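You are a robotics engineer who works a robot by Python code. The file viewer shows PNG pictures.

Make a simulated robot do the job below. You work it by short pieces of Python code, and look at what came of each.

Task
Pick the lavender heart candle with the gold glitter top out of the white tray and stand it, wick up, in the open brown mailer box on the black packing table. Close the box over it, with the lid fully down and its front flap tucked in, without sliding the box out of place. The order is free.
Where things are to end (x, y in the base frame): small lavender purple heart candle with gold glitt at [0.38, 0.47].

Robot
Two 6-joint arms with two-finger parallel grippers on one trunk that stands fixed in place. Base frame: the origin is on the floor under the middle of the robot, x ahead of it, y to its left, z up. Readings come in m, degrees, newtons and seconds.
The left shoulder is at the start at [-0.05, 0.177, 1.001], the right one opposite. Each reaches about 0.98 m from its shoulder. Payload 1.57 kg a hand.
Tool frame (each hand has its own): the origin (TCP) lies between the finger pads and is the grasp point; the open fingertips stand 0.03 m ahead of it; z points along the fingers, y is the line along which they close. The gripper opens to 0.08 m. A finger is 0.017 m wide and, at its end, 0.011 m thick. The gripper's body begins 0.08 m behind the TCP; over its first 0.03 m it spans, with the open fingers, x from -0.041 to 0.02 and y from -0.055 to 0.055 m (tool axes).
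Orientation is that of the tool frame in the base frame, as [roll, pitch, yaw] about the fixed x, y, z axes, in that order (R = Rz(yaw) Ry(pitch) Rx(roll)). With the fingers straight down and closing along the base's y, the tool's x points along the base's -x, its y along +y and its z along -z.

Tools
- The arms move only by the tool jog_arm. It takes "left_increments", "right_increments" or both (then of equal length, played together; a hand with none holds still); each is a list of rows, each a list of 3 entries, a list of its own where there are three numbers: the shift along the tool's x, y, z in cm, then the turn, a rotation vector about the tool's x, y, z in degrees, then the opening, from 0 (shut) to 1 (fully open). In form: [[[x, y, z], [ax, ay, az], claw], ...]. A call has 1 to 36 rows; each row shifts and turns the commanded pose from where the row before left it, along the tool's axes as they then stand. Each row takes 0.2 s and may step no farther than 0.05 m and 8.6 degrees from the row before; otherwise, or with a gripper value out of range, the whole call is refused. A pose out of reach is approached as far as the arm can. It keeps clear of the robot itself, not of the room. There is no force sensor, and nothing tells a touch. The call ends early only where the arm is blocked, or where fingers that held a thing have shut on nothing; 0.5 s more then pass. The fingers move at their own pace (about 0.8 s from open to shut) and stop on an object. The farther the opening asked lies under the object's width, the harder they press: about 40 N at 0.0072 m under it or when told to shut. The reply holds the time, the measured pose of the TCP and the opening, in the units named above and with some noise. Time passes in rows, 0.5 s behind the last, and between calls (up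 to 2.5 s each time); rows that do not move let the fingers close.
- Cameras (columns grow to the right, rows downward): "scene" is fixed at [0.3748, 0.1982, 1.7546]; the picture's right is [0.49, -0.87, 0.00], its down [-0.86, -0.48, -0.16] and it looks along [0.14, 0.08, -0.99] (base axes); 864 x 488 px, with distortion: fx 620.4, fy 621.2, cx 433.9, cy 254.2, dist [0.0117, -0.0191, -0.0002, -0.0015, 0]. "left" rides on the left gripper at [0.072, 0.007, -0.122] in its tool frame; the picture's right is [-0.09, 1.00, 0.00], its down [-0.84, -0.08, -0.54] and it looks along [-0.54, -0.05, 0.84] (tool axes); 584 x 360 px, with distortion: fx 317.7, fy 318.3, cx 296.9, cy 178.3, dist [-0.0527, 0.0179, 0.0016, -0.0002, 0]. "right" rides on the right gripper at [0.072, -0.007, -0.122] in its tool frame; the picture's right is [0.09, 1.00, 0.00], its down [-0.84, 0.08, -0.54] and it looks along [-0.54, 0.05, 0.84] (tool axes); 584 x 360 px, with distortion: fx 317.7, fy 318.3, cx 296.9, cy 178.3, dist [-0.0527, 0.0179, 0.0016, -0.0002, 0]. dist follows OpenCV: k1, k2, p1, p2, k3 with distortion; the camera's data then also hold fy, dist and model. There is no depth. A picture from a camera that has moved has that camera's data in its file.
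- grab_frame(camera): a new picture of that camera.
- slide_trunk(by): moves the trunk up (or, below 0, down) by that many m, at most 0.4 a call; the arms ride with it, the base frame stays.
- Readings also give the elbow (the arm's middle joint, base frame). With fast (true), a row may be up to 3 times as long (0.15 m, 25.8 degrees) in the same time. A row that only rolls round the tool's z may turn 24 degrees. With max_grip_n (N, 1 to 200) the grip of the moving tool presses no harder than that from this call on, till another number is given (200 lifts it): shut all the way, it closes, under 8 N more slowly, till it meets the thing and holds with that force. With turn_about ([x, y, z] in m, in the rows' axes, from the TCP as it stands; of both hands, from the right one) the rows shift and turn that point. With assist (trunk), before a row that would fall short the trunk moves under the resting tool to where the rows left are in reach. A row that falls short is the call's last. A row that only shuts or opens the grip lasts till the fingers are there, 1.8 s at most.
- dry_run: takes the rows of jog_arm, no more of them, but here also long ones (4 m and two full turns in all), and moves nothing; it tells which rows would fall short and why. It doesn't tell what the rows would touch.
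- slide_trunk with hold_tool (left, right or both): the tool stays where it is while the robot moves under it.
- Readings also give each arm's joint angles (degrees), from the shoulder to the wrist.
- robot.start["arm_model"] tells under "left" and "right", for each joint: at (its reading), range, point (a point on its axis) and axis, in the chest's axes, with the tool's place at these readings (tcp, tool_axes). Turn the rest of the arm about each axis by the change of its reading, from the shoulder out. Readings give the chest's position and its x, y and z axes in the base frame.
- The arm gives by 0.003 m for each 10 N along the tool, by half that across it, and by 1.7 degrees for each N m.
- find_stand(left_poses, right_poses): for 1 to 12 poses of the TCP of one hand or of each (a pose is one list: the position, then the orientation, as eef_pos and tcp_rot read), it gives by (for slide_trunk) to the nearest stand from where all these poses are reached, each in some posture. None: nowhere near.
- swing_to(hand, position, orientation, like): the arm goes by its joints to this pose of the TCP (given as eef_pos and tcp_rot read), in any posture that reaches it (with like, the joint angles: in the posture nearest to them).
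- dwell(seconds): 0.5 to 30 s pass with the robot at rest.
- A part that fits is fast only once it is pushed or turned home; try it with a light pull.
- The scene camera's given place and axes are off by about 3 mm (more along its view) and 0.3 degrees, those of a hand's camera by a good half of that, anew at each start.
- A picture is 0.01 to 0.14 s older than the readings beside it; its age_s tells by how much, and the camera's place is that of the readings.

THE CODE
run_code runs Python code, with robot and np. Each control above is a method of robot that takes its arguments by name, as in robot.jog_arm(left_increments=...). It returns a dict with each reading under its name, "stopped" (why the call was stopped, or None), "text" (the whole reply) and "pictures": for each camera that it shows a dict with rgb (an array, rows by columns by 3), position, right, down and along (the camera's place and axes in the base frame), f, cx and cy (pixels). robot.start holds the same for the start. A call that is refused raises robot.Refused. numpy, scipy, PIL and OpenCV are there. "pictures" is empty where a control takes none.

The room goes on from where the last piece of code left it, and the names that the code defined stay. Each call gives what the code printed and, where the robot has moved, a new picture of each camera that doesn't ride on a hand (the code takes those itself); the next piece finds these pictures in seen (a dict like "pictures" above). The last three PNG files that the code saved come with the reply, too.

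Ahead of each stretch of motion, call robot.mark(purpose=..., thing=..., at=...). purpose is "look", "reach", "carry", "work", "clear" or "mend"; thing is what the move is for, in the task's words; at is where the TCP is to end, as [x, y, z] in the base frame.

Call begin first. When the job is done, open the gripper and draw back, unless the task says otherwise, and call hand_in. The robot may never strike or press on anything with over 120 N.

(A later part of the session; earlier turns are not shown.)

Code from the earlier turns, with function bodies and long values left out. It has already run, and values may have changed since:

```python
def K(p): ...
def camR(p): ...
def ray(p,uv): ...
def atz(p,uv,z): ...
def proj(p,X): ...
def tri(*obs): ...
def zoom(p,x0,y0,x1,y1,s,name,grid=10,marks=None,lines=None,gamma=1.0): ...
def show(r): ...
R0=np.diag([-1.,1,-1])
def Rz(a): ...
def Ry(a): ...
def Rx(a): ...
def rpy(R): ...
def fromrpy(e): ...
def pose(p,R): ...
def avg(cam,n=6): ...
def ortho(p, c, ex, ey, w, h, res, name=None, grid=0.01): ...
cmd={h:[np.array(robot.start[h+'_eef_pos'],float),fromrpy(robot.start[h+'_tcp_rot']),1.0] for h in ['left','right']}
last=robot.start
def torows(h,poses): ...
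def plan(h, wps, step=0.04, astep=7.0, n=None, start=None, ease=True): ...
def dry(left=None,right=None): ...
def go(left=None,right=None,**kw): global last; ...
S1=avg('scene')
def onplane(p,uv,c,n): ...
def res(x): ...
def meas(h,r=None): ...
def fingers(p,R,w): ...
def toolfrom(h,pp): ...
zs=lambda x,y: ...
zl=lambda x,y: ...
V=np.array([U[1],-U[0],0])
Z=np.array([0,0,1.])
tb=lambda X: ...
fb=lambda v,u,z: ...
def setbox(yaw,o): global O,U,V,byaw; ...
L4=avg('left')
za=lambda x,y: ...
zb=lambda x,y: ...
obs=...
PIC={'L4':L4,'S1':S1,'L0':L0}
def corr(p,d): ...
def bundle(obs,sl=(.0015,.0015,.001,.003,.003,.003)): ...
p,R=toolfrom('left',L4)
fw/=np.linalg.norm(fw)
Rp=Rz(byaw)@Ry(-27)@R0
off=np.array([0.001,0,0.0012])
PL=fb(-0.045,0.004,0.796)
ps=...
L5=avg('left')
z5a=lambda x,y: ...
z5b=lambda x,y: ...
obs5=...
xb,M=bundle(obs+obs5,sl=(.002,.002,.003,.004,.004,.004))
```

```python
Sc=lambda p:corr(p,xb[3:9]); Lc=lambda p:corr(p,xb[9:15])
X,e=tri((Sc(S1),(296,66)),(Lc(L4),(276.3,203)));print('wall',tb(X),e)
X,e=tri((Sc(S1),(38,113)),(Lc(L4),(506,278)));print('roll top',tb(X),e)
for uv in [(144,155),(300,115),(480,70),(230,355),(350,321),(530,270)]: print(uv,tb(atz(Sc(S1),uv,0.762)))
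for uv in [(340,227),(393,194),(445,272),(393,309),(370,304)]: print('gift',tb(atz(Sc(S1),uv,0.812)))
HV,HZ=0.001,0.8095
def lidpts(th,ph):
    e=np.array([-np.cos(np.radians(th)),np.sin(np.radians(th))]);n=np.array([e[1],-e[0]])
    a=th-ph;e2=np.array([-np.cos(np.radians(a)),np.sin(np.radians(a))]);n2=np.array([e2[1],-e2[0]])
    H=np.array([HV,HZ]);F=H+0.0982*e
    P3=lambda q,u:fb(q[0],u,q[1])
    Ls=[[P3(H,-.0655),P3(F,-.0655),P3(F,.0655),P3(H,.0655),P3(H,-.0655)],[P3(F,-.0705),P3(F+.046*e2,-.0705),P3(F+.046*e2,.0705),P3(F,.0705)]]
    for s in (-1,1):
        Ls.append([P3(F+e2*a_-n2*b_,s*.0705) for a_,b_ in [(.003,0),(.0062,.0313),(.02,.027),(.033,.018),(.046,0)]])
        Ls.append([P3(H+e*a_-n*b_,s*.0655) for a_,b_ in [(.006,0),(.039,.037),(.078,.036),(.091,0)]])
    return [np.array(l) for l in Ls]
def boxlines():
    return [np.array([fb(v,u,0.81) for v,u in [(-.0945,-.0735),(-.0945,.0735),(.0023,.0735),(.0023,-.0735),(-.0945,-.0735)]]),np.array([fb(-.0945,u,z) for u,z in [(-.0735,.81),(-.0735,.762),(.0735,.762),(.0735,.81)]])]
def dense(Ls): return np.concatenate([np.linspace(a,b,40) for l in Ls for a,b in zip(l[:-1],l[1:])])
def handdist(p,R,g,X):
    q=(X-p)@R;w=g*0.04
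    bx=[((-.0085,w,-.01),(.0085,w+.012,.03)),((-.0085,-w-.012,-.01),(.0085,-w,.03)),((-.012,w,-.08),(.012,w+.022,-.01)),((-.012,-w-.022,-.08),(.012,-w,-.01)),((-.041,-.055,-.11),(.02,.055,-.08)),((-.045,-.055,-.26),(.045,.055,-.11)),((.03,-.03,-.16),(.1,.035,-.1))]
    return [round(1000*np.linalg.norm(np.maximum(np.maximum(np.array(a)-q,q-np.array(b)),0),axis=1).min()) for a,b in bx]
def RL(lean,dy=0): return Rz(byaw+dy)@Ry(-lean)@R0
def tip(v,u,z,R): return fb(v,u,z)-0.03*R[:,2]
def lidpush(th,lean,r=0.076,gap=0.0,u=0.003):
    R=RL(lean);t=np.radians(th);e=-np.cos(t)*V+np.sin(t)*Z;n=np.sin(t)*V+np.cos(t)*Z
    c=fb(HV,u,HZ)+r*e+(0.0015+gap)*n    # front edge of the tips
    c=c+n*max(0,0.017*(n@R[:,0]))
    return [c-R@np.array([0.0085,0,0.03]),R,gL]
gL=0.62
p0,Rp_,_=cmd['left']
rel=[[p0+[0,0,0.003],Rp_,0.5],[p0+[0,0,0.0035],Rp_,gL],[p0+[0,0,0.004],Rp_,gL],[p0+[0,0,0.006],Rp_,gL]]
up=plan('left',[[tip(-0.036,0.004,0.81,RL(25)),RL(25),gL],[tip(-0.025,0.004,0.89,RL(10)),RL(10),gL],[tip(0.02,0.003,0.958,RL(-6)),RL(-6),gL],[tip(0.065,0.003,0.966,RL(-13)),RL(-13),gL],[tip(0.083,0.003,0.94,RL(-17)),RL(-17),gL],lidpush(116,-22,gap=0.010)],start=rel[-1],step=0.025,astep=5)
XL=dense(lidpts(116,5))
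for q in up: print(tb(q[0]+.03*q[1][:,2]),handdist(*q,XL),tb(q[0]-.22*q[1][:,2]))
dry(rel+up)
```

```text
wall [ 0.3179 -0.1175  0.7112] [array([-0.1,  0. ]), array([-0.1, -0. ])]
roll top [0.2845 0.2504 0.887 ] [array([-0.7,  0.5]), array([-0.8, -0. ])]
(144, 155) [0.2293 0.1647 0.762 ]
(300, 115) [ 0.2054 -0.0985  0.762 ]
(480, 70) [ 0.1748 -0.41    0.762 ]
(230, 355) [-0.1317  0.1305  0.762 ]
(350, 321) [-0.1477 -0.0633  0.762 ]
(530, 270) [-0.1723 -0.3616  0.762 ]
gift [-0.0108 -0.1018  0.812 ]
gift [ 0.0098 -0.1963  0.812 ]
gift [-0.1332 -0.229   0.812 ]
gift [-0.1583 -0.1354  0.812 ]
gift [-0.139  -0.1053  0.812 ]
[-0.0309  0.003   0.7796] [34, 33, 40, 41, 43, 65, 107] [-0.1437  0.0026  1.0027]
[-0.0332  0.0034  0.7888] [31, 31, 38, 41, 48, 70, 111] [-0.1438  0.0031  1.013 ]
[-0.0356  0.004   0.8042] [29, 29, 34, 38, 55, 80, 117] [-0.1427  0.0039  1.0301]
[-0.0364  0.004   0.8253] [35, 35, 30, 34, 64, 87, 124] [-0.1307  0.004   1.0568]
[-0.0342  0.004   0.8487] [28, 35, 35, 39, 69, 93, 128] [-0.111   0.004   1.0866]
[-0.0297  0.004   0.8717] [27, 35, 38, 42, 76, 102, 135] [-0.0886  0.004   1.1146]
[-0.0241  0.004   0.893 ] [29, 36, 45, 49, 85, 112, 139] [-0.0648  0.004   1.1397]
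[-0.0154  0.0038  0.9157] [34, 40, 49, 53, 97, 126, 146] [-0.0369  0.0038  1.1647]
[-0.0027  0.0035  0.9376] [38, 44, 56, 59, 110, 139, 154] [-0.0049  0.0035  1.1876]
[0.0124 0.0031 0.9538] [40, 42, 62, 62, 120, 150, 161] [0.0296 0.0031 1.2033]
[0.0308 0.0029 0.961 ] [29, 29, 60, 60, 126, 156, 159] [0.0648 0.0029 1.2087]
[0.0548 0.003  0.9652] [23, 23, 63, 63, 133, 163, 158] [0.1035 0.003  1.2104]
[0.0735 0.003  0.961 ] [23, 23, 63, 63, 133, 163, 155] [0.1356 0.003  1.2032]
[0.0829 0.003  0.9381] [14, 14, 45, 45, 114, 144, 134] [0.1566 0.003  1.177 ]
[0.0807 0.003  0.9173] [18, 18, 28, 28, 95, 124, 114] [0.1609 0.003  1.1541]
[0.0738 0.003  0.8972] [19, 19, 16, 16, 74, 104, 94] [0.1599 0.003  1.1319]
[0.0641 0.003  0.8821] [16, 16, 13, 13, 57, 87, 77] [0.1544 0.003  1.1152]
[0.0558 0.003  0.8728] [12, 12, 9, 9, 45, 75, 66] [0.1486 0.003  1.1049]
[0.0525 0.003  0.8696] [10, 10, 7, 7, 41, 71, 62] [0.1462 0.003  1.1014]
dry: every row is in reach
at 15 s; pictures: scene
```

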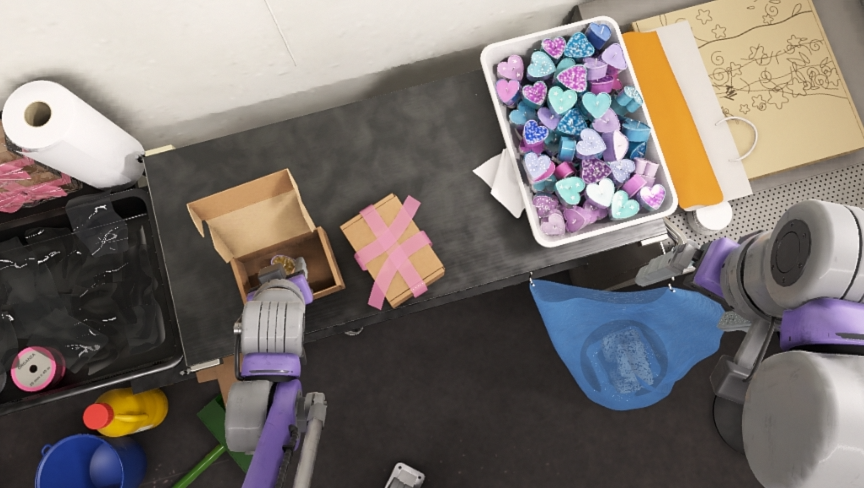

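```python
robot.mark(purpose='clear',thing='lavender heart candle with the gold glitter top',at=[float(x) for x in rel[-1][0]])
go(rel[:3])
print(last['left_gripper_width'])
if last['left_gripper_width']>0.045 and not last['stopped']:
    robot.mark(purpose='reach',thing='lid of the brown mailer box',at=[float(x) for x in up[-1][0]])
    go(up)
L6=avg('left');S6=avg('scene'); print(tb(toolfrom('left',L6)[0]))
zoom(L6,0,0,584,360,2,'a.png',grid=50,gamma=0.8,lines=[proj(Lc(L6),l) for l in lidpts(116,5)+boxlines()])
zoom(S6,170,150,370,330,5,'b.png',lines=[proj(Sc(S6),l) for l in lidpts(116,5)+boxlines()])
```

```text
left rows 3 err mm [-0.7 -0.9  1.6] deg [-0.04  0.27 -0.13]
None
t: 16.1
left_eef_pos: [0.374, 0.4603, 0.8028]
left_tcp_rot: [179.8, 26.8, -130.3]
left_gripper_width: 0.0495
left_joint angles: [30.2, 24.6, 0.0, 147.3, -6.5, 58.3, 22.9]
left_elbow: [0.1159, 0.2514, 1.2946]
right_eef_pos: [0.5497, 0.0087, 1.163]
right_tcp_rot: [-180.0, 0.1, -180.0]
right_gripper_width: 0.08
right_joint angles: [-18.8, 43.3, 0.0, 48.7, -2.5, 82.7, 18.9]
right_elbow: [0.2034, -0.1007, 1.2203]
left joints allow a turn about the tool's z of: [190.0, -150.0]
trunk travel left (down, up): [-0.283, 0.045]
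chest position: [-0.0806, 0.0007, 1.0053]
chest axes: [[0.9909, 0.0, -0.1343], [0.0, 1.0, 0.0], [0.1343, 0.0, 0.9909]]
0.0495
left rows 19 err mm [ 0.9 -2.1 -0.7] deg [ 0.33  0.08 -0.29]
None
t: 20.3
left_eef_pos: [0.445, 0.5411, 0.8967]
left_tcp_rot: [179.7, -21.8, -130.5]
left_gripper_width: 0.0495
left_joint angles: [38.9, 51.1, 0.0, 97.9, 8.7, 105.5, 10.8]
left_elbow: [0.1842, 0.3429, 1.1847]
right_eef_pos: [0.5496, 0.0085, 1.163]
right_tcp_rot: [-180.0, 0.1, -180.0]
right_gripper_width: 0.08
right_joint angles: [-18.8, 43.2, 0.0, 48.8, -2.5, 82.7, 18.9]
right_elbow: [0.2034, -0.1007, 1.2203]
left joints allow a turn about the tool's z of: [180.0, -160.0]
trunk travel left (down, up): [-0.283, 0.045]
chest position: [-0.0807, 0.0007, 1.0053]
chest axes: [[0.991, 0.0, -0.1342], [0.0, 1.0, 0.0], [0.1342, 0.0, 0.991]]
[0.0637 0.0029 0.8963]
at 20 s; pictures: scene, a.png, b.png
```

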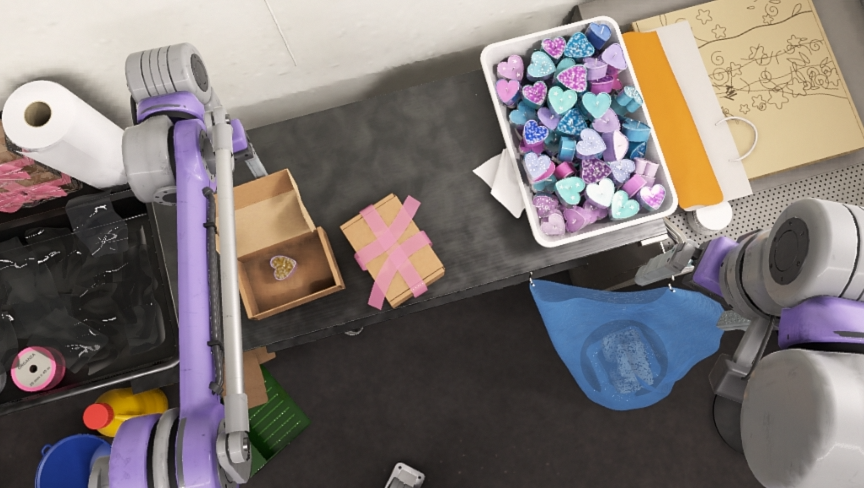

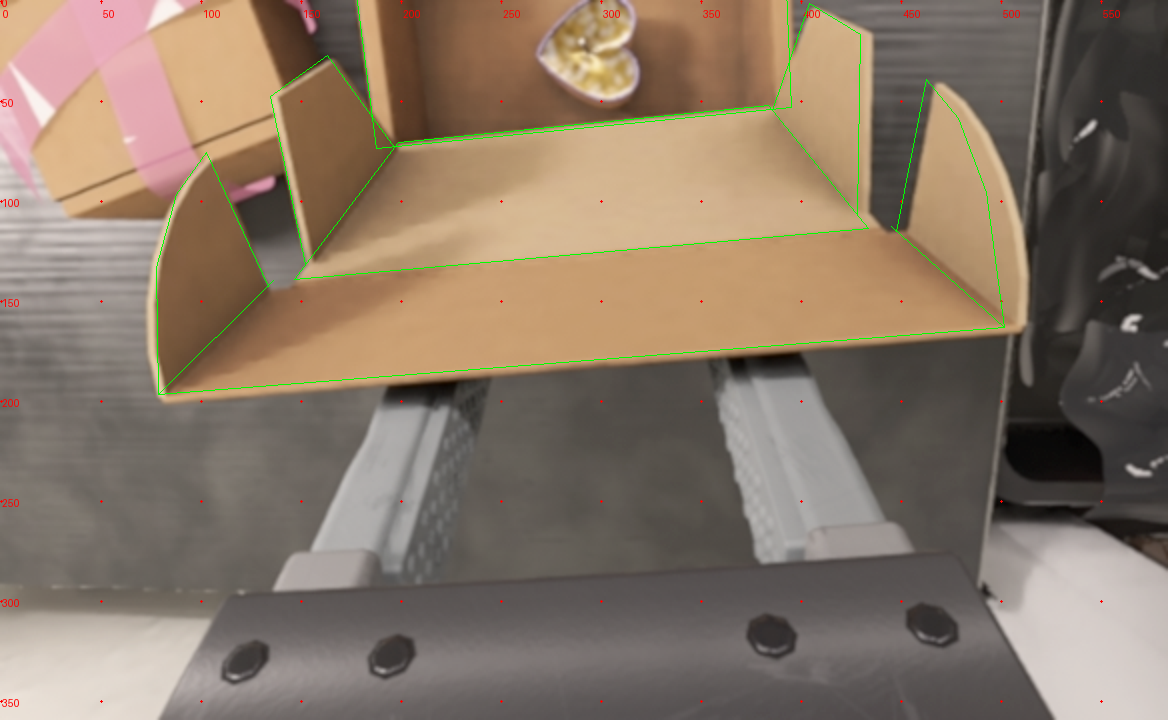

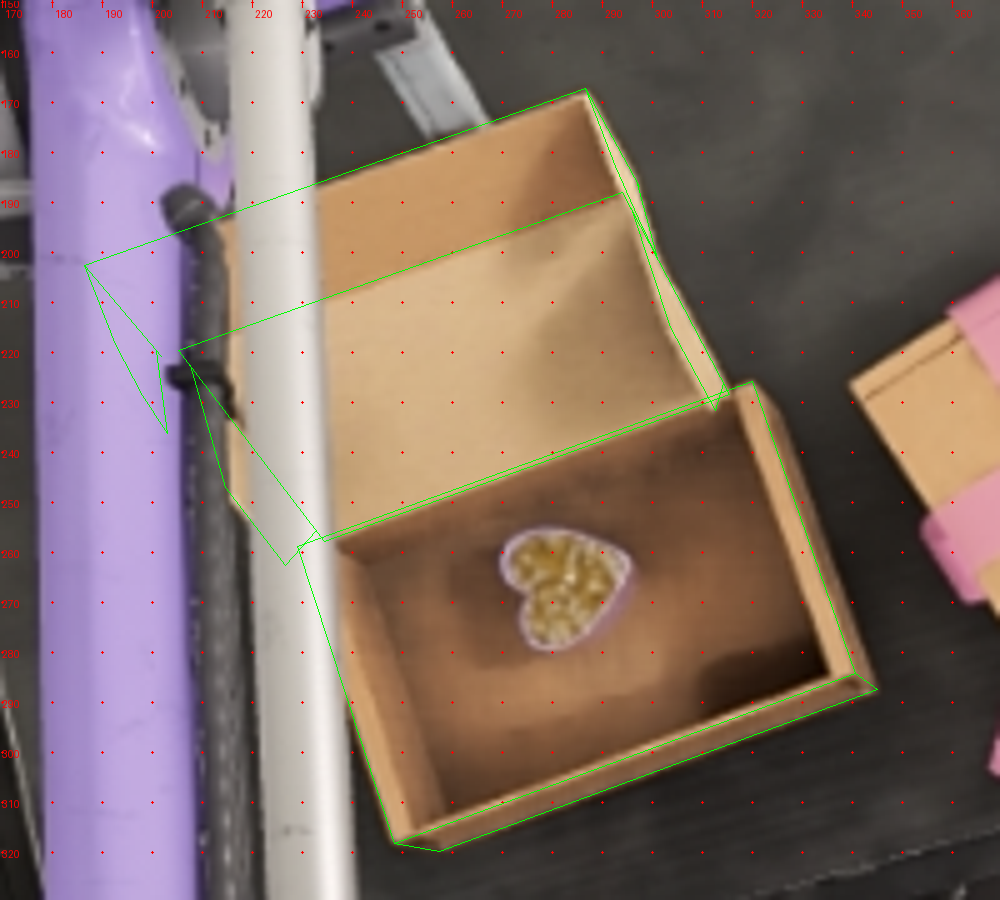

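```python
print('candle',tri((Sc(S6),(282,267)),(Lc(L6),(296,23))))
ps=[lidpush(116,-22,gap=0.005),lidpush(116,-22,gap=0.0)]+[lidpush(t,-22) for t in (112,108,104,101)]
robot.mark(purpose='work',thing='lid of the brown mailer box',at=[float(x) for x in lidpush(0,-18)[0]])
go(ps)
def look(th,ph,cams=('left','scene')):
    out={}
    for c in cams:
        p=avg(c,4);out[c]=p
        q={'left':Lc,'scene':Sc,'right':lambda p:p}[c](p)
        ls=[proj(q,l) for l in lidpts(th,ph)+boxlines()]
        if c=='scene': zoom(p,190,170,380,360,5,'scene.png',lines=ls)
        else: zoom(p,0,0,584,360,2,c+'.png',grid=50,gamma=0.8,lines=ls)
    return out
Q7=look(101,5)
```

```text
candle (array([0.3795, 0.4725, 0.7816]), [array([ 0.2, -0.2]), array([ 0.5, -0.3])])
left rows 6 err mm [-1.5 -1.4 -0.1] deg [0.27 0.01 0.05]
None
t: 22.0
left_eef_pos: [0.4247, 0.5207, 0.9083]
left_tcp_rot: [179.8, -21.8, -130.2]
left_gripper_width: 0.0495
left_joint angles: [38.5, 44.7, 0.0, 101.6, 8.8, 105.5, 11.2]
left_elbow: [0.1694, 0.3256, 1.2177]
right_eef_pos: [0.5497, 0.0086, 1.1629]
right_tcp_rot: [-180.0, 0.1, -180.0]
right_gripper_width: 0.08
right_joint angles: [-18.8, 43.2, 0.0, 48.7, -2.5, 82.7, 18.9]
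right_elbow: [0.2034, -0.1007, 1.2203]
left joints allow a turn about the tool's z of: [180.0, -160.0]
trunk travel left (down, up): [-0.283, 0.045]
chest position: [-0.0807, 0.0007, 1.0053]
chest axes: [[0.9909, 0.0, -0.1343], [0.0, 1.0, 0.0], [0.1343, 0.0, 0.9909]]
at 22 s; pictures: scene, left.png, scene.png
```

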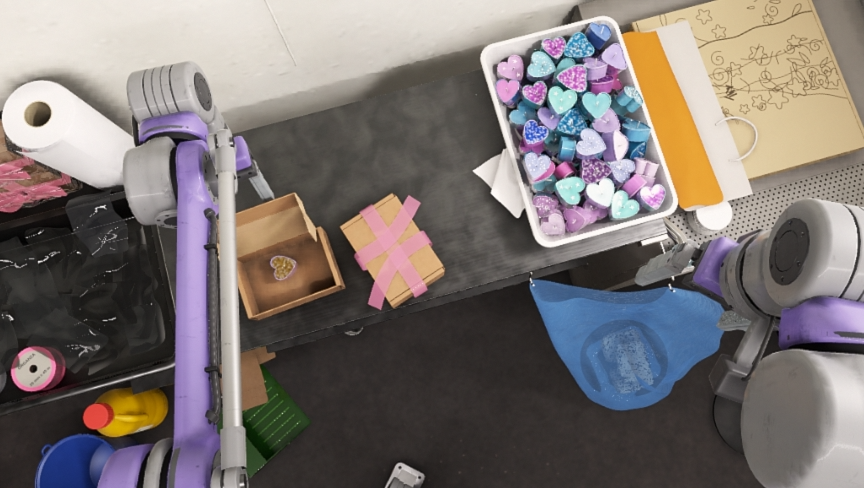

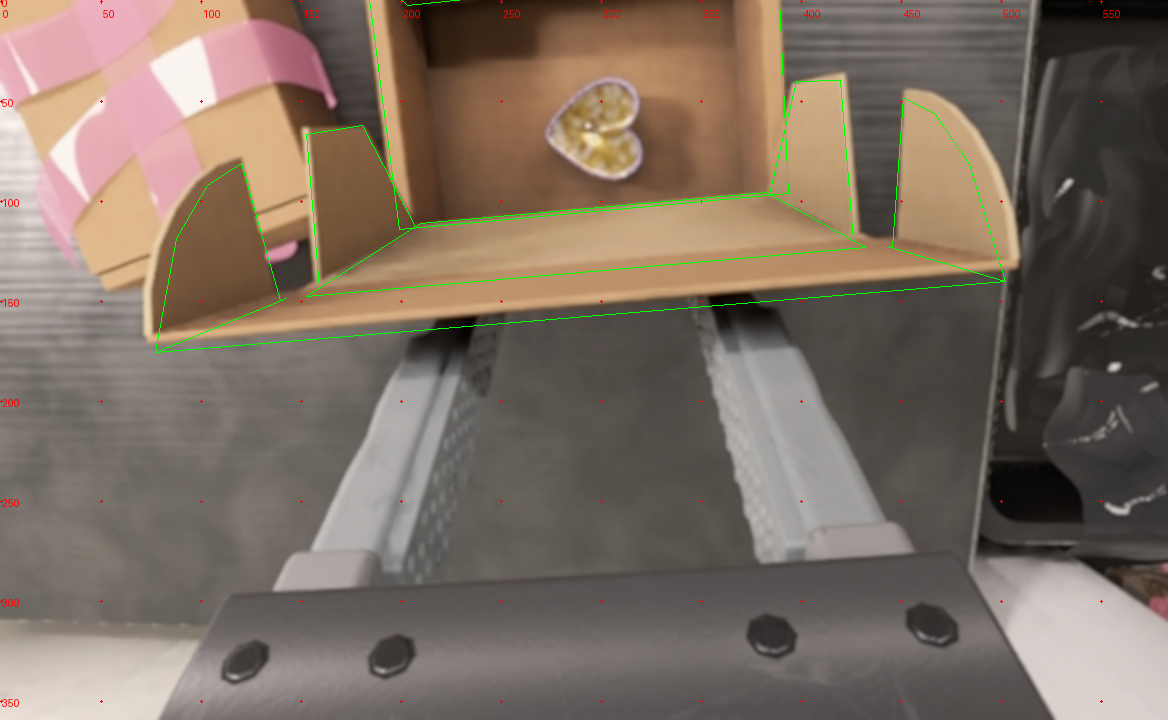

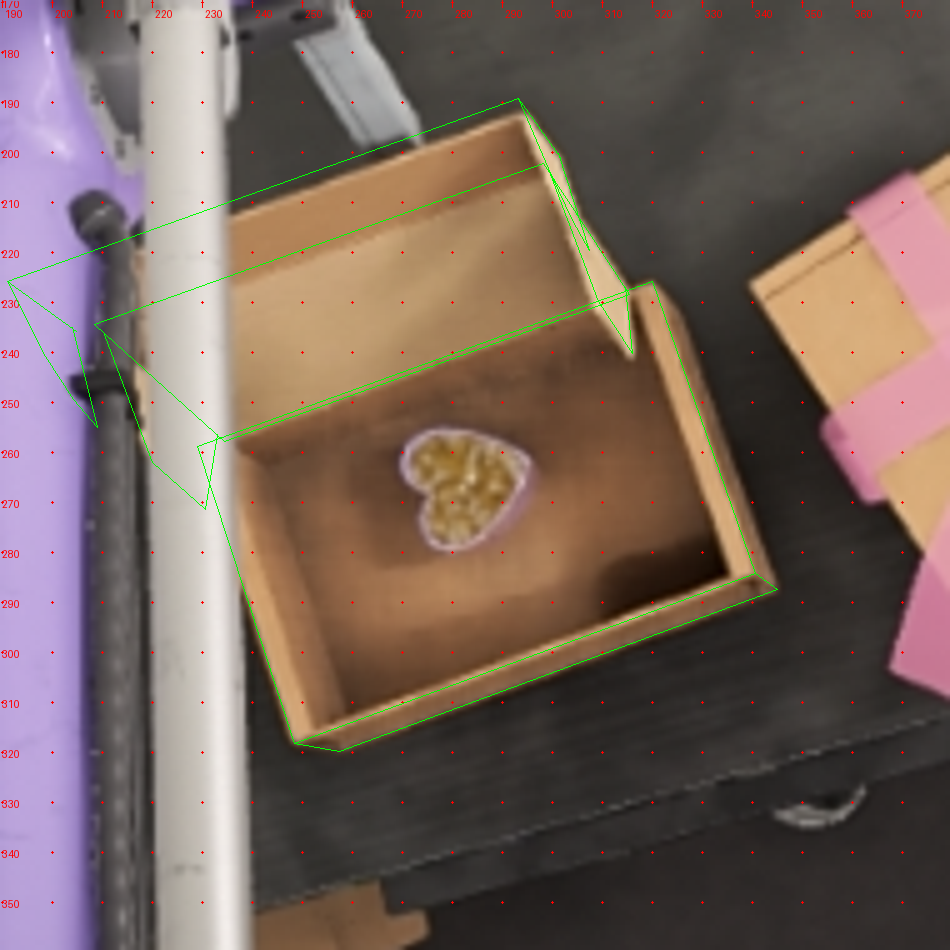

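```python
gR=0.25
RR=RL(42)
Wt=tip(-0.175,-0.01,0.862,RR)
rp=plan('right',[[np.array([0.40,0.20,1.0]),RL(24,-15),0.6],[Wt,RR,gR]],n=20)
ths=np.r_[98,93,88,83,78,73, 69,64,59,54,49,44,39,34,29,24,19,14,10,7]
lp=[lidpush(t,np.interp(t,[0,100],[-17,-22])) for t in ths]
dry(lp,rp)
for t,a,b in zip(ths,lp,rp): print(t,tb(b[0]),handdist(*b,dense(lidpts(t,5)))[:2],b[0]-0.22*b[1][:,2])
print([round(np.linalg.norm(r[0]),1) for r in torows('right',rp)])
```

```text
dry: every row is in reach
98 [-0.2759 -0.4193  1.1608] [435, 517] [0.5447 0.0106 1.3808]
93 [-0.2737 -0.4097  1.1541] [419, 500] [0.5353 0.0172 1.374 ]
88 [-0.2701 -0.3939  1.143 ] [396, 476] [0.5196 0.0281 1.3626]
83 [-0.2651 -0.3716  1.1274] [367, 444] [0.4978 0.0428 1.3465]
78 [-0.2595 -0.3461  1.1097] [335, 409] [0.4731 0.0591 1.3276]
73 [-0.254  -0.3206  1.092 ] [303, 375] [0.4486 0.0747 1.3083]
69 [-0.2485 -0.295   1.0744] [272, 341] [0.4245 0.0899 1.2887]
64 [-0.2432 -0.2694  1.0569] [241, 306] [0.4007 0.1045 1.2687]
59 [-0.238  -0.2437  1.0394] [210, 271] [0.3774 0.1186 1.2483]
54 [-0.2328 -0.218   1.0219] [180, 236] [0.3545 0.1324 1.2276]
49 [-0.2277 -0.1922  1.0045] [152, 202] [0.3321 0.1457 1.2065]
44 [-0.2227 -0.1663  0.9872] [125, 169] [0.3107 0.1575 1.185 ]
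39 [-0.2179 -0.1404  0.9699] [101, 138] [0.2897 0.1688 1.163 ]
34 [-0.2131 -0.1145  0.9526] [81, 107] [0.2691 0.18   1.1406]
29 [-0.2085 -0.0884  0.9355] [68, 80] [0.249  0.1912 1.1179]
24 [-0.2039 -0.0623  0.9184] [57, 60] [0.2293 0.2025 1.0948]
19 [-0.2    -0.0395  0.9034] [50, 51] [0.2124 0.2124 1.0744]
14 [-0.1972 -0.0231  0.8928] [47, 47] [0.2006 0.2195 1.0597]
10 [-0.1956 -0.0133  0.8864] [48, 48] [0.1936 0.2238 1.0508]
7 [-0.1951 -0.01    0.8843] [51, 51] [0.1913 0.2252 1.0478]
[np.float64(0.4), np.float64(1.2), np.float64(2.0), np.float64(2.8), np.float64(3.2), np.float64(3.2), np.float64(3.2), np.float64(3.2), np.float64(3.2), np.float64(3.2), np.float64(3.2), np.float64(3.2), np.float64(3.2), np.float64(3.2), np.float64(3.2), np.float64(3.2), np.float64(2.8), np.float64(2.0), np.float64(1.2), np.float64(0.4)]
at 22 s; pictures: scene
```

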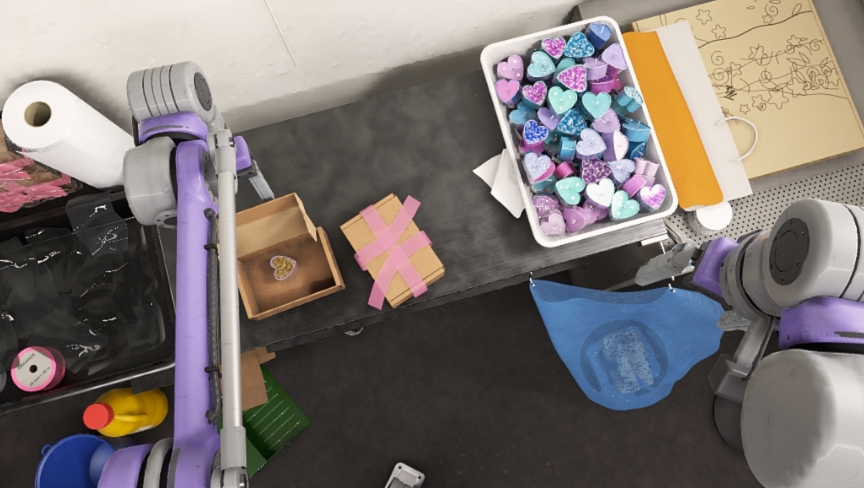

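```python
go([lidpush(t,np.interp(t,[0,100],[-17,-22]),gap=0.001) for t in (97,91,85,79,73,69)])
Q8=look(68,5)
```

```text
left rows 6 err mm [-0.4 -0.9  0.7] deg [ 0.01  0.24 -0.05]
None
t: 23.5
left_eef_pos: [0.3989, 0.4895, 0.9072]
left_tcp_rot: [179.8, -20.6, -130.3]
left_gripper_width: 0.0495
left_joint angles: [37.6, 36.9, 0.0, 107.9, 8.7, 104.0, 12.0]
left_elbow: [0.1465, 0.3016, 1.2502]
right_eef_pos: [0.5496, 0.0084, 1.1629]
right_tcp_rot: [-180.0, 0.1, -179.9]
right_gripper_width: 0.08
right_joint angles: [-18.8, 43.2, 0.0, 48.7, -2.5, 82.7, 18.9]
right_elbow: [0.2034, -0.1007, 1.2203]
left joints allow a turn about the tool's z of: [180.0, -160.0]
trunk travel left (down, up): [-0.283, 0.045]
chest position: [-0.0807, 0.0005, 1.0053]
chest axes: [[0.991, 0.0, -0.1342], [0.0, 1.0, 0.0002], [0.1342, -0.0002, 0.991]]
at 23 s; pictures: scene, left.png, scene.png
```

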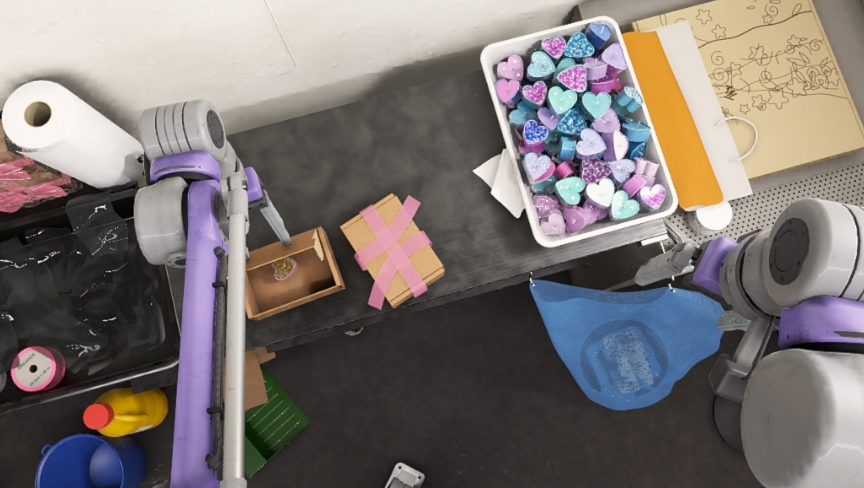

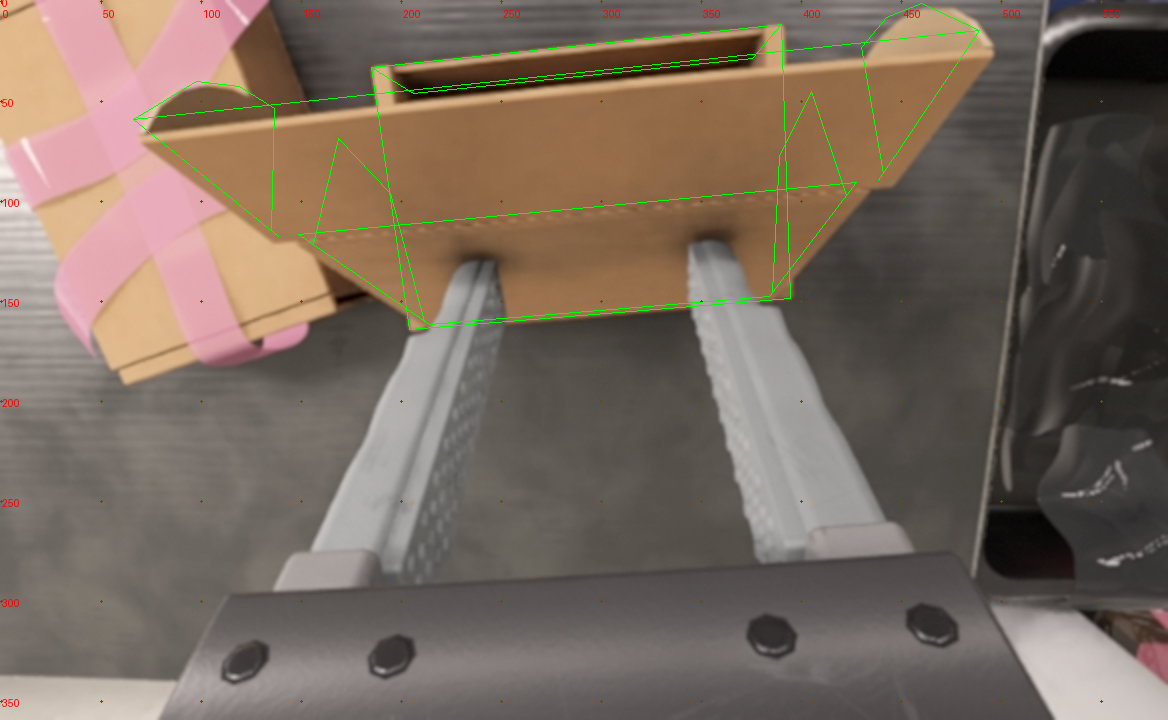

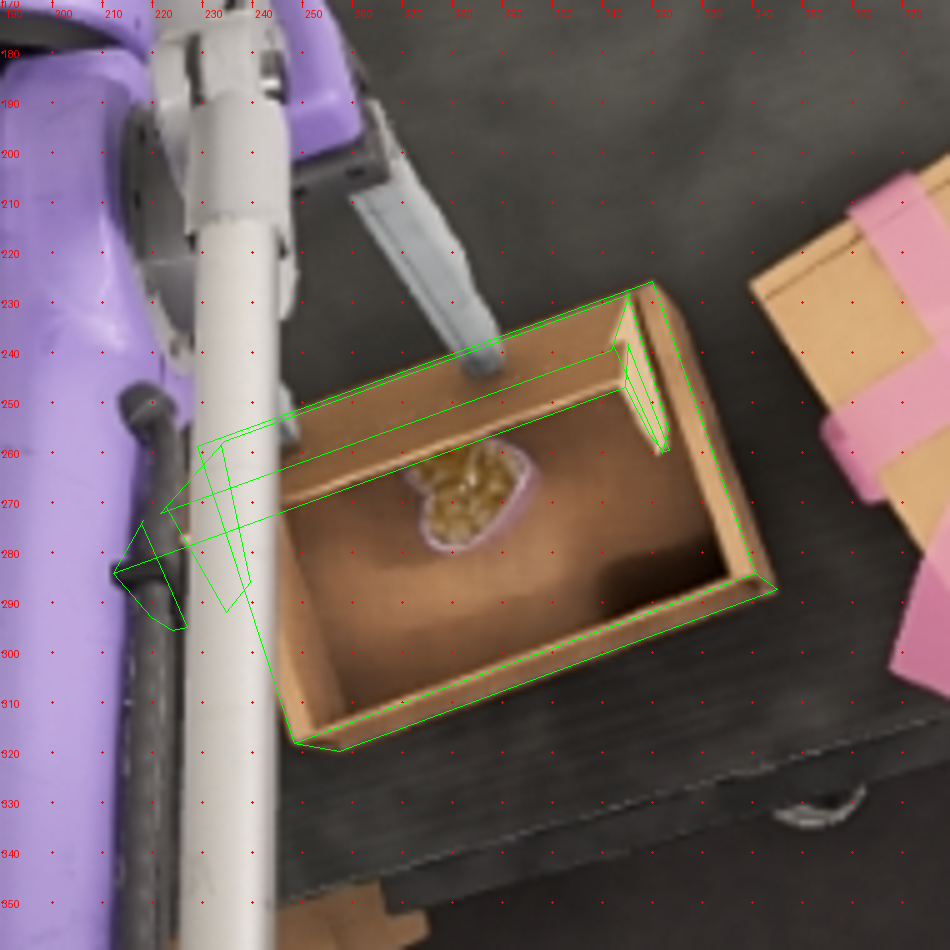

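```python
Wt=tip(-0.152,-0.003,0.852,RR)
rp=plan('right',[[np.array([0.405,0.21,0.995]),RL(24,-15),0.6],[Wt,RR,gR]],n=18)
ths=np.r_[66,62,58,54,50,46,42,38,34,30,26,22,18,15,12,9,7,6]
lp=[lidpush(t,np.interp(t,[0,100],[-17,-22])) for t in ths]
print([min(handdist(*b,dense(lidpts(t,5)))) for t,b in zip(ths,rp)])
r=robot.dry_run(left_increments=torows('left',lp),right_increments=torows('right',rp));print(r['text'])
if 'every row is in reach' in r['text']:
    robot.mark(purpose='work',thing='lid of the brown mailer box',at=[float(x) for x in lidpush(0,-17)[0]])
    go(lp,rp)
Q9=look(6,4,('left','scene','right'))
```

```text
[405, 389, 364, 332, 298, 265, 233, 202, 171, 141, 114, 90, 72, 57, 44, 35, 31, 30]
every row is in reach
left rows 18 err mm [ 0.1 -0.1  0.2] deg [ 0.19  0.22 -0.17]
right rows 18 err mm [ 0.1 -0.8 -0.8] deg [-0.25  0.02 -0.11]
None
t: 27.5
left_eef_pos: [0.366, 0.451, 0.8486]
left_tcp_rot: [179.7, -17.3, -130.4]
left_gripper_width: 0.0495
left_joint angles: [35.8, 32.6, 0.0, 122.6, 8.4, 100.6, 13.8]
left_elbow: [0.1353, 0.2844, 1.2678]
right_eef_pos: [0.2962, 0.3587, 0.8735]
right_tcp_rot: [-179.8, 41.8, -130.3]
right_gripper_width: 0.0199
right_joint angles: [-60.1, 29.5, 0.0, 136.1, -17.1, 45.4, 15.4]
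right_elbow: [0.0747, -0.0331, 1.2833]
left joints allow a turn about the tool's z of: [180.0, -150.0]
right joints allow a turn about the tool's z of: [150.0, -180.0]
trunk travel left (down, up): [-0.283, 0.045]
chest position: [-0.0807, 0.0006, 1.0053]
chest axes: [[0.991, 0.0, -0.1342], [0.0, 1.0, 0.0001], [0.1342, -0.0001, 0.991]]
at 27 s; pictures: scene, left.png, scene.png, right.png
```

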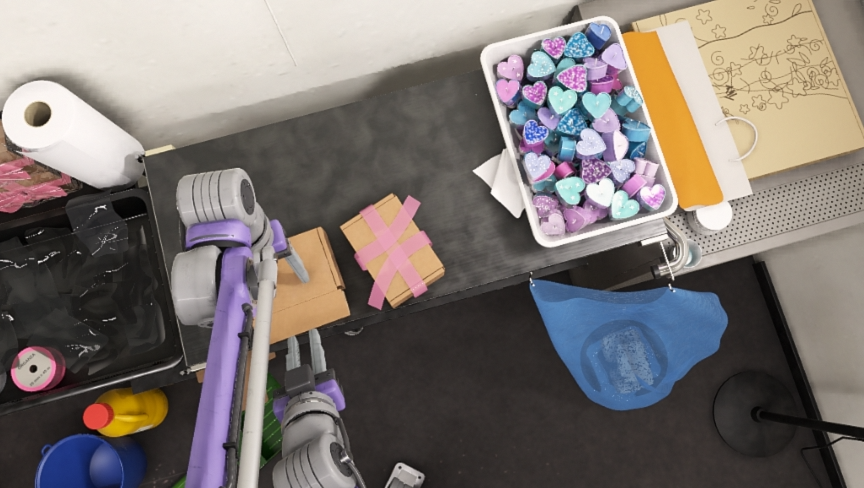

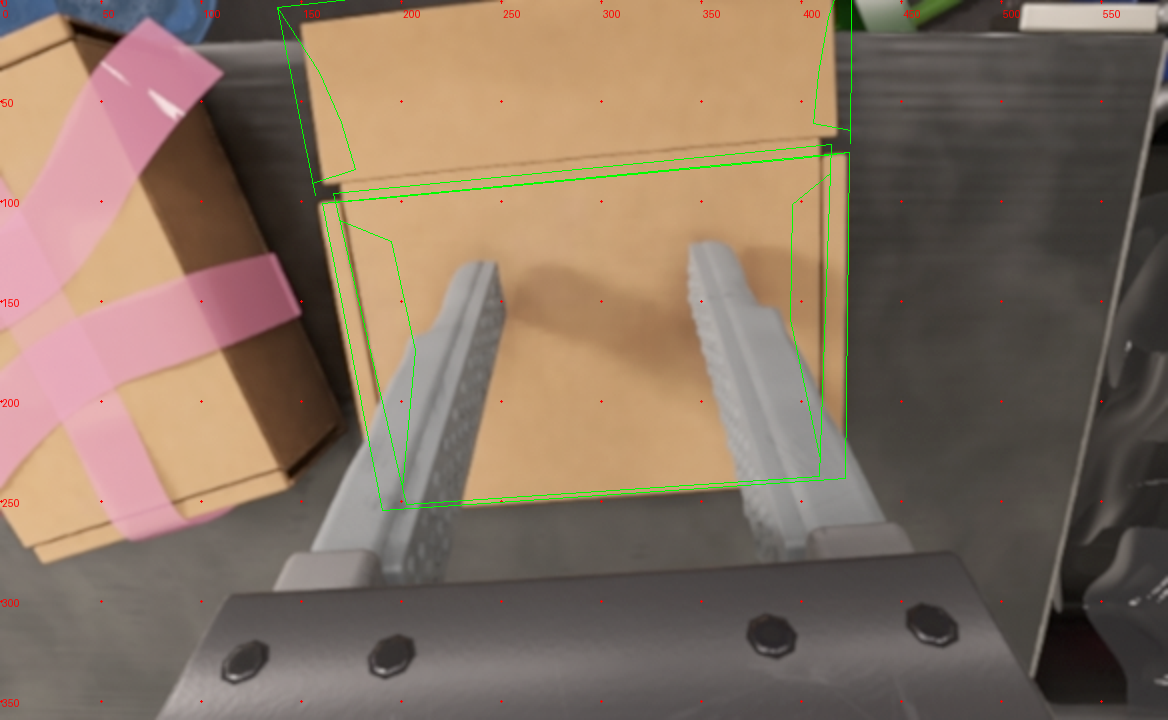

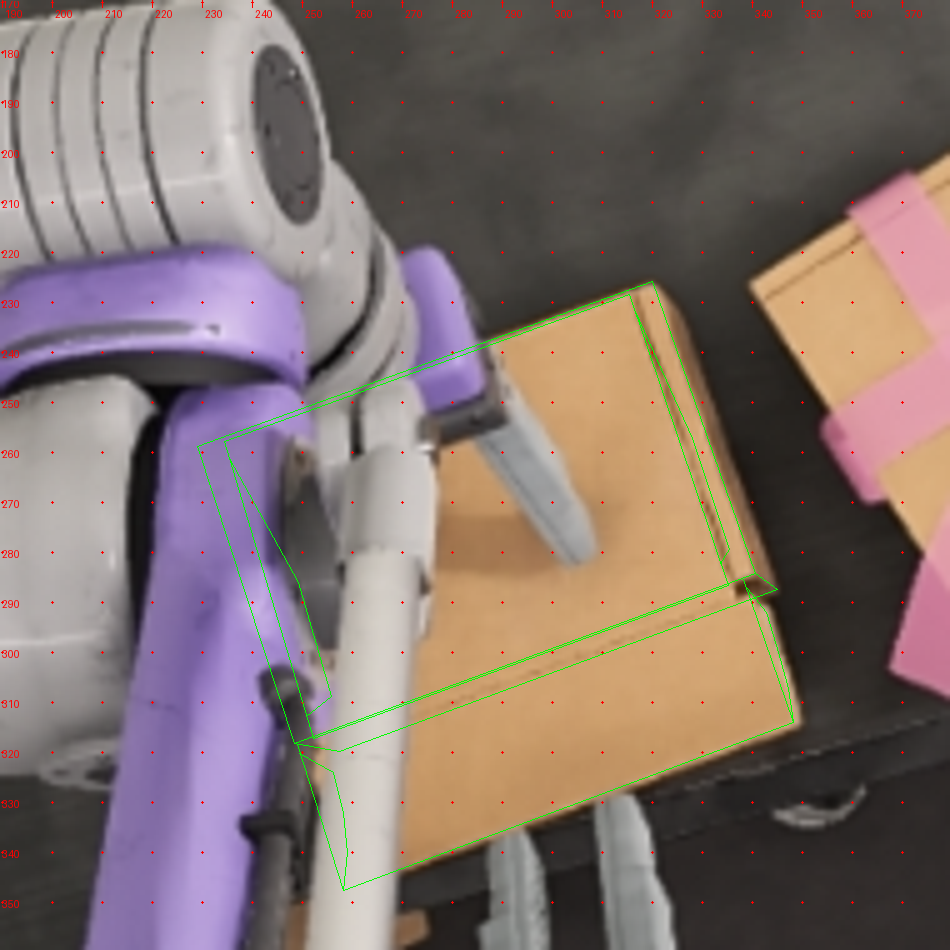

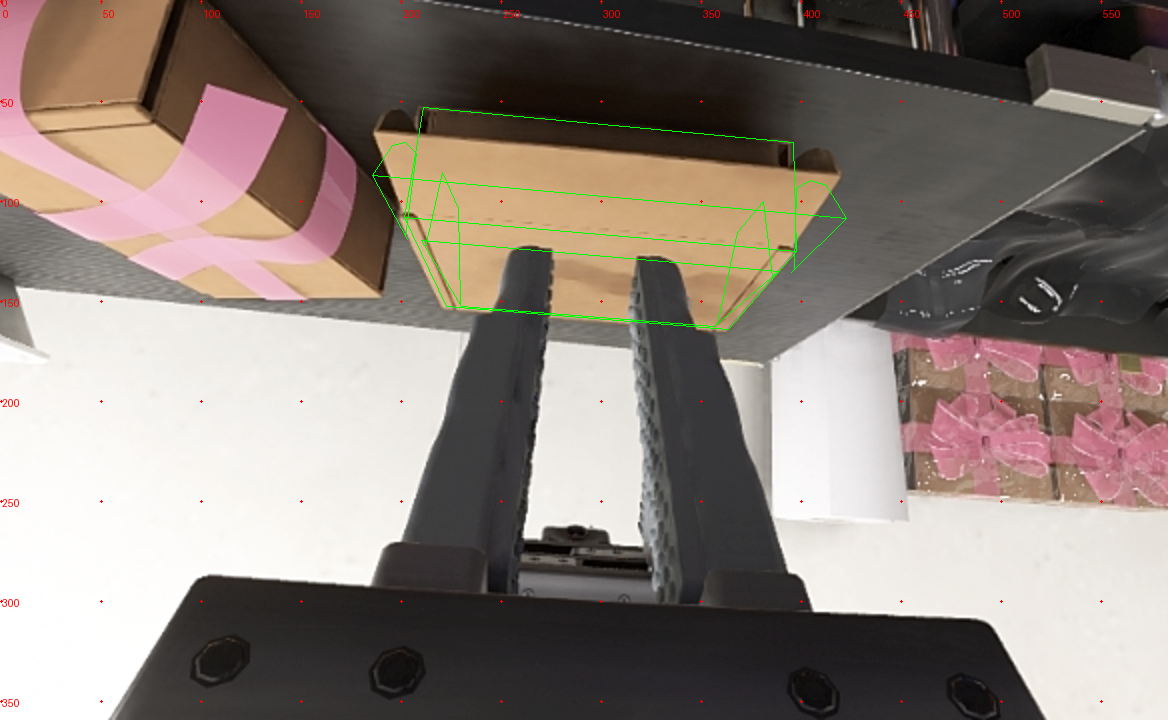

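```python
Lq,Sq,Rq=Lc(Q9['left']),Sc(Q9['scene']),Q9['right']
X,e=tri((Lq,(150,13)),(Sq,(349.5,314)),(Rq,(186.5,65.5)));print('flap corner',tb(X),e)
X,e=tri((Lq,(159,101)),(Sq,(340.5,284)),(Rq,(200,107)));print('wall corner',tb(X),e)
X,e=tri((Lq,(424,76.5)),(Rq,(397,124)));print('wall corner',tb(X),e)
for uv in [(200,88),(300,78),(400,68.5),(161.5,92),(418,67)]: print(tb(atz(Lq,uv,0.8105)))
for uv in [(250,109.7),(300,114.5),(350,118.5)]: print(tb(atz(Rq,uv,0.8105)))
zoom(Q9['right'],170,35,440,180,5,'a.png',gamma=0.7)
zoom(Q9['right'],170,35,440,180,5,'b.png',gamma=0.7,lines=[proj(Rq,l) for l in lidpts(0,5)+boxlines()+fingers(*meas('right'))])
```

```text
flap corner [-0.1418 -0.0718  0.8066] [array([ 0.1, -0.7]), array([ 0.6, -0.2]), array([1.6, 0.6])]
wall corner [-0.0946 -0.0742  0.8096] [array([0.6, 0. ]), array([0.7, 0. ]), array([0.9, 0.7])]
wall corner [-0.094   0.0735  0.8088] [array([-0.8,  0.2]), array([0.5, 0.2])]
[-0.0993 -0.0495  0.8105]
[-0.0991  0.0063  0.8105]
[-0.0993  0.0604  0.8105]
[-0.0994 -0.0718  0.8105]
[-0.0993  0.0701  0.8105]
[-0.0996 -0.0376  0.8105]
[-0.0988 -0.0012  0.8105]
[-0.0995  0.0356  0.8105]
at 27 s; pictures: a.png, b.png
```

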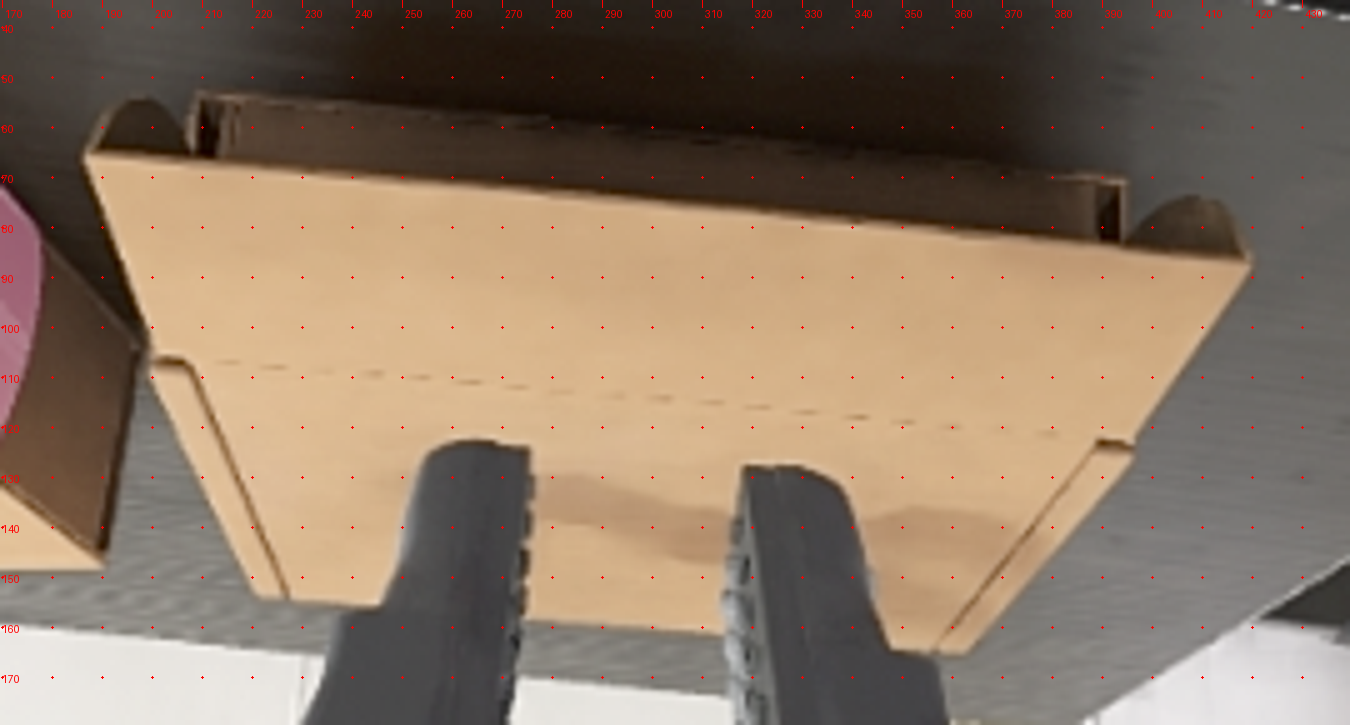

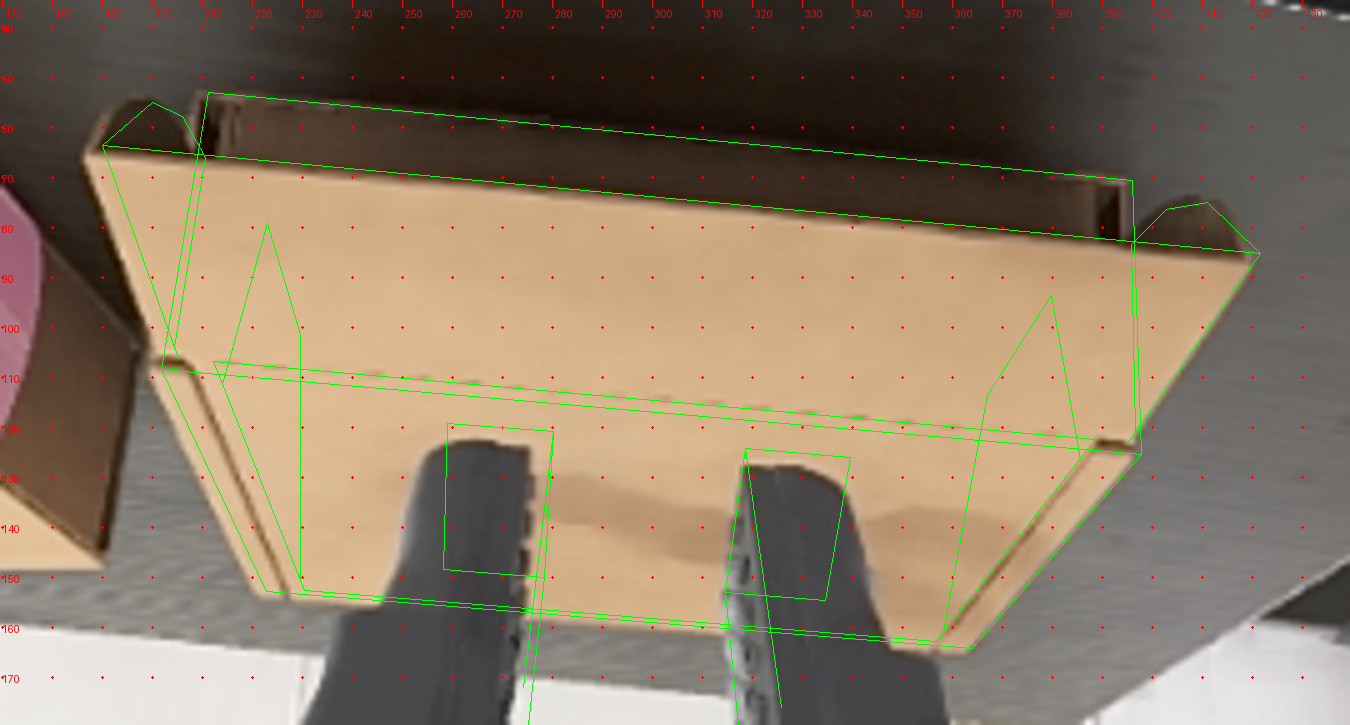

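```python
FV,FZ=-0.0975,0.8093
def flappush(ph,gap=0.0,lean=42,u=-0.001):
    R=RL(lean);t=np.radians(ph);e=-np.cos(t)*V-np.sin(t)*Z;n=-np.sin(t)*V+np.cos(t)*Z
    r=np.interp(ph,[0,90],[0.031,0.033])
    c=fb(FV,u,FZ)+r*e+(0.0012+gap+0.0085*abs(n@R[:,0]))*n
    return [c-0.03*R[:,2],R,gR]
HOLD=lidpush(0,-17,gap=-0.0012)
lp=plan('left',[HOLD],n=5); rp=plan('right',[flappush(5,gap=0.003)],n=5)
robot.mark(purpose='reach',thing='front flap of the brown mailer box',at=[float(x) for x in rp[-1][0]])
go(lp,rp)
Q10=look(0,5,('left','right'))
print(toolfrom('left',Q10['left'])[0]-HOLD[0])
```

```text
left rows 5 err mm [ 0.2 -1.   1. ] deg [ 0.21 -0.06 -0.01]
right rows 5 err mm [-0.6  0.3  2.5] deg [-0.25  0.02 -0.31]
None
t: 29.0
left_eef_pos: [0.3654, 0.4493, 0.842]
left_tcp_rot: [179.9, -16.8, -130.3]
left_gripper_width: 0.0495
left_joint angles: [35.8, 32.8, 0.0, 123.8, 8.5, 100.1, 13.8]
left_elbow: [0.1373, 0.2822, 1.2673]
right_eef_pos: [0.3086, 0.3784, 0.8407]
right_tcp_rot: [-179.8, 41.8, -130.5]
right_gripper_width: 0.0199
right_joint angles: [-59.5, 36.7, 0.0, 138.5, -16.5, 45.2, 14.6]
right_elbow: [0.0907, -0.0002, 1.2604]
left joints allow a turn about the tool's z of: [180.0, -150.0]
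right joints allow a turn about the tool's z of: [150.0, -180.0]
trunk travel left (down, up): [-0.283, 0.045]
chest position: [-0.0808, 0.0006, 1.0053]
chest axes: [[0.991, 0.0, -0.1341], [0.0, 1.0, 0.0001], [0.1341, -0.0001, 0.991]]
[-0.0008  0.      0.0008]
at 29 s; pictures: scene, left.png, right.png
```

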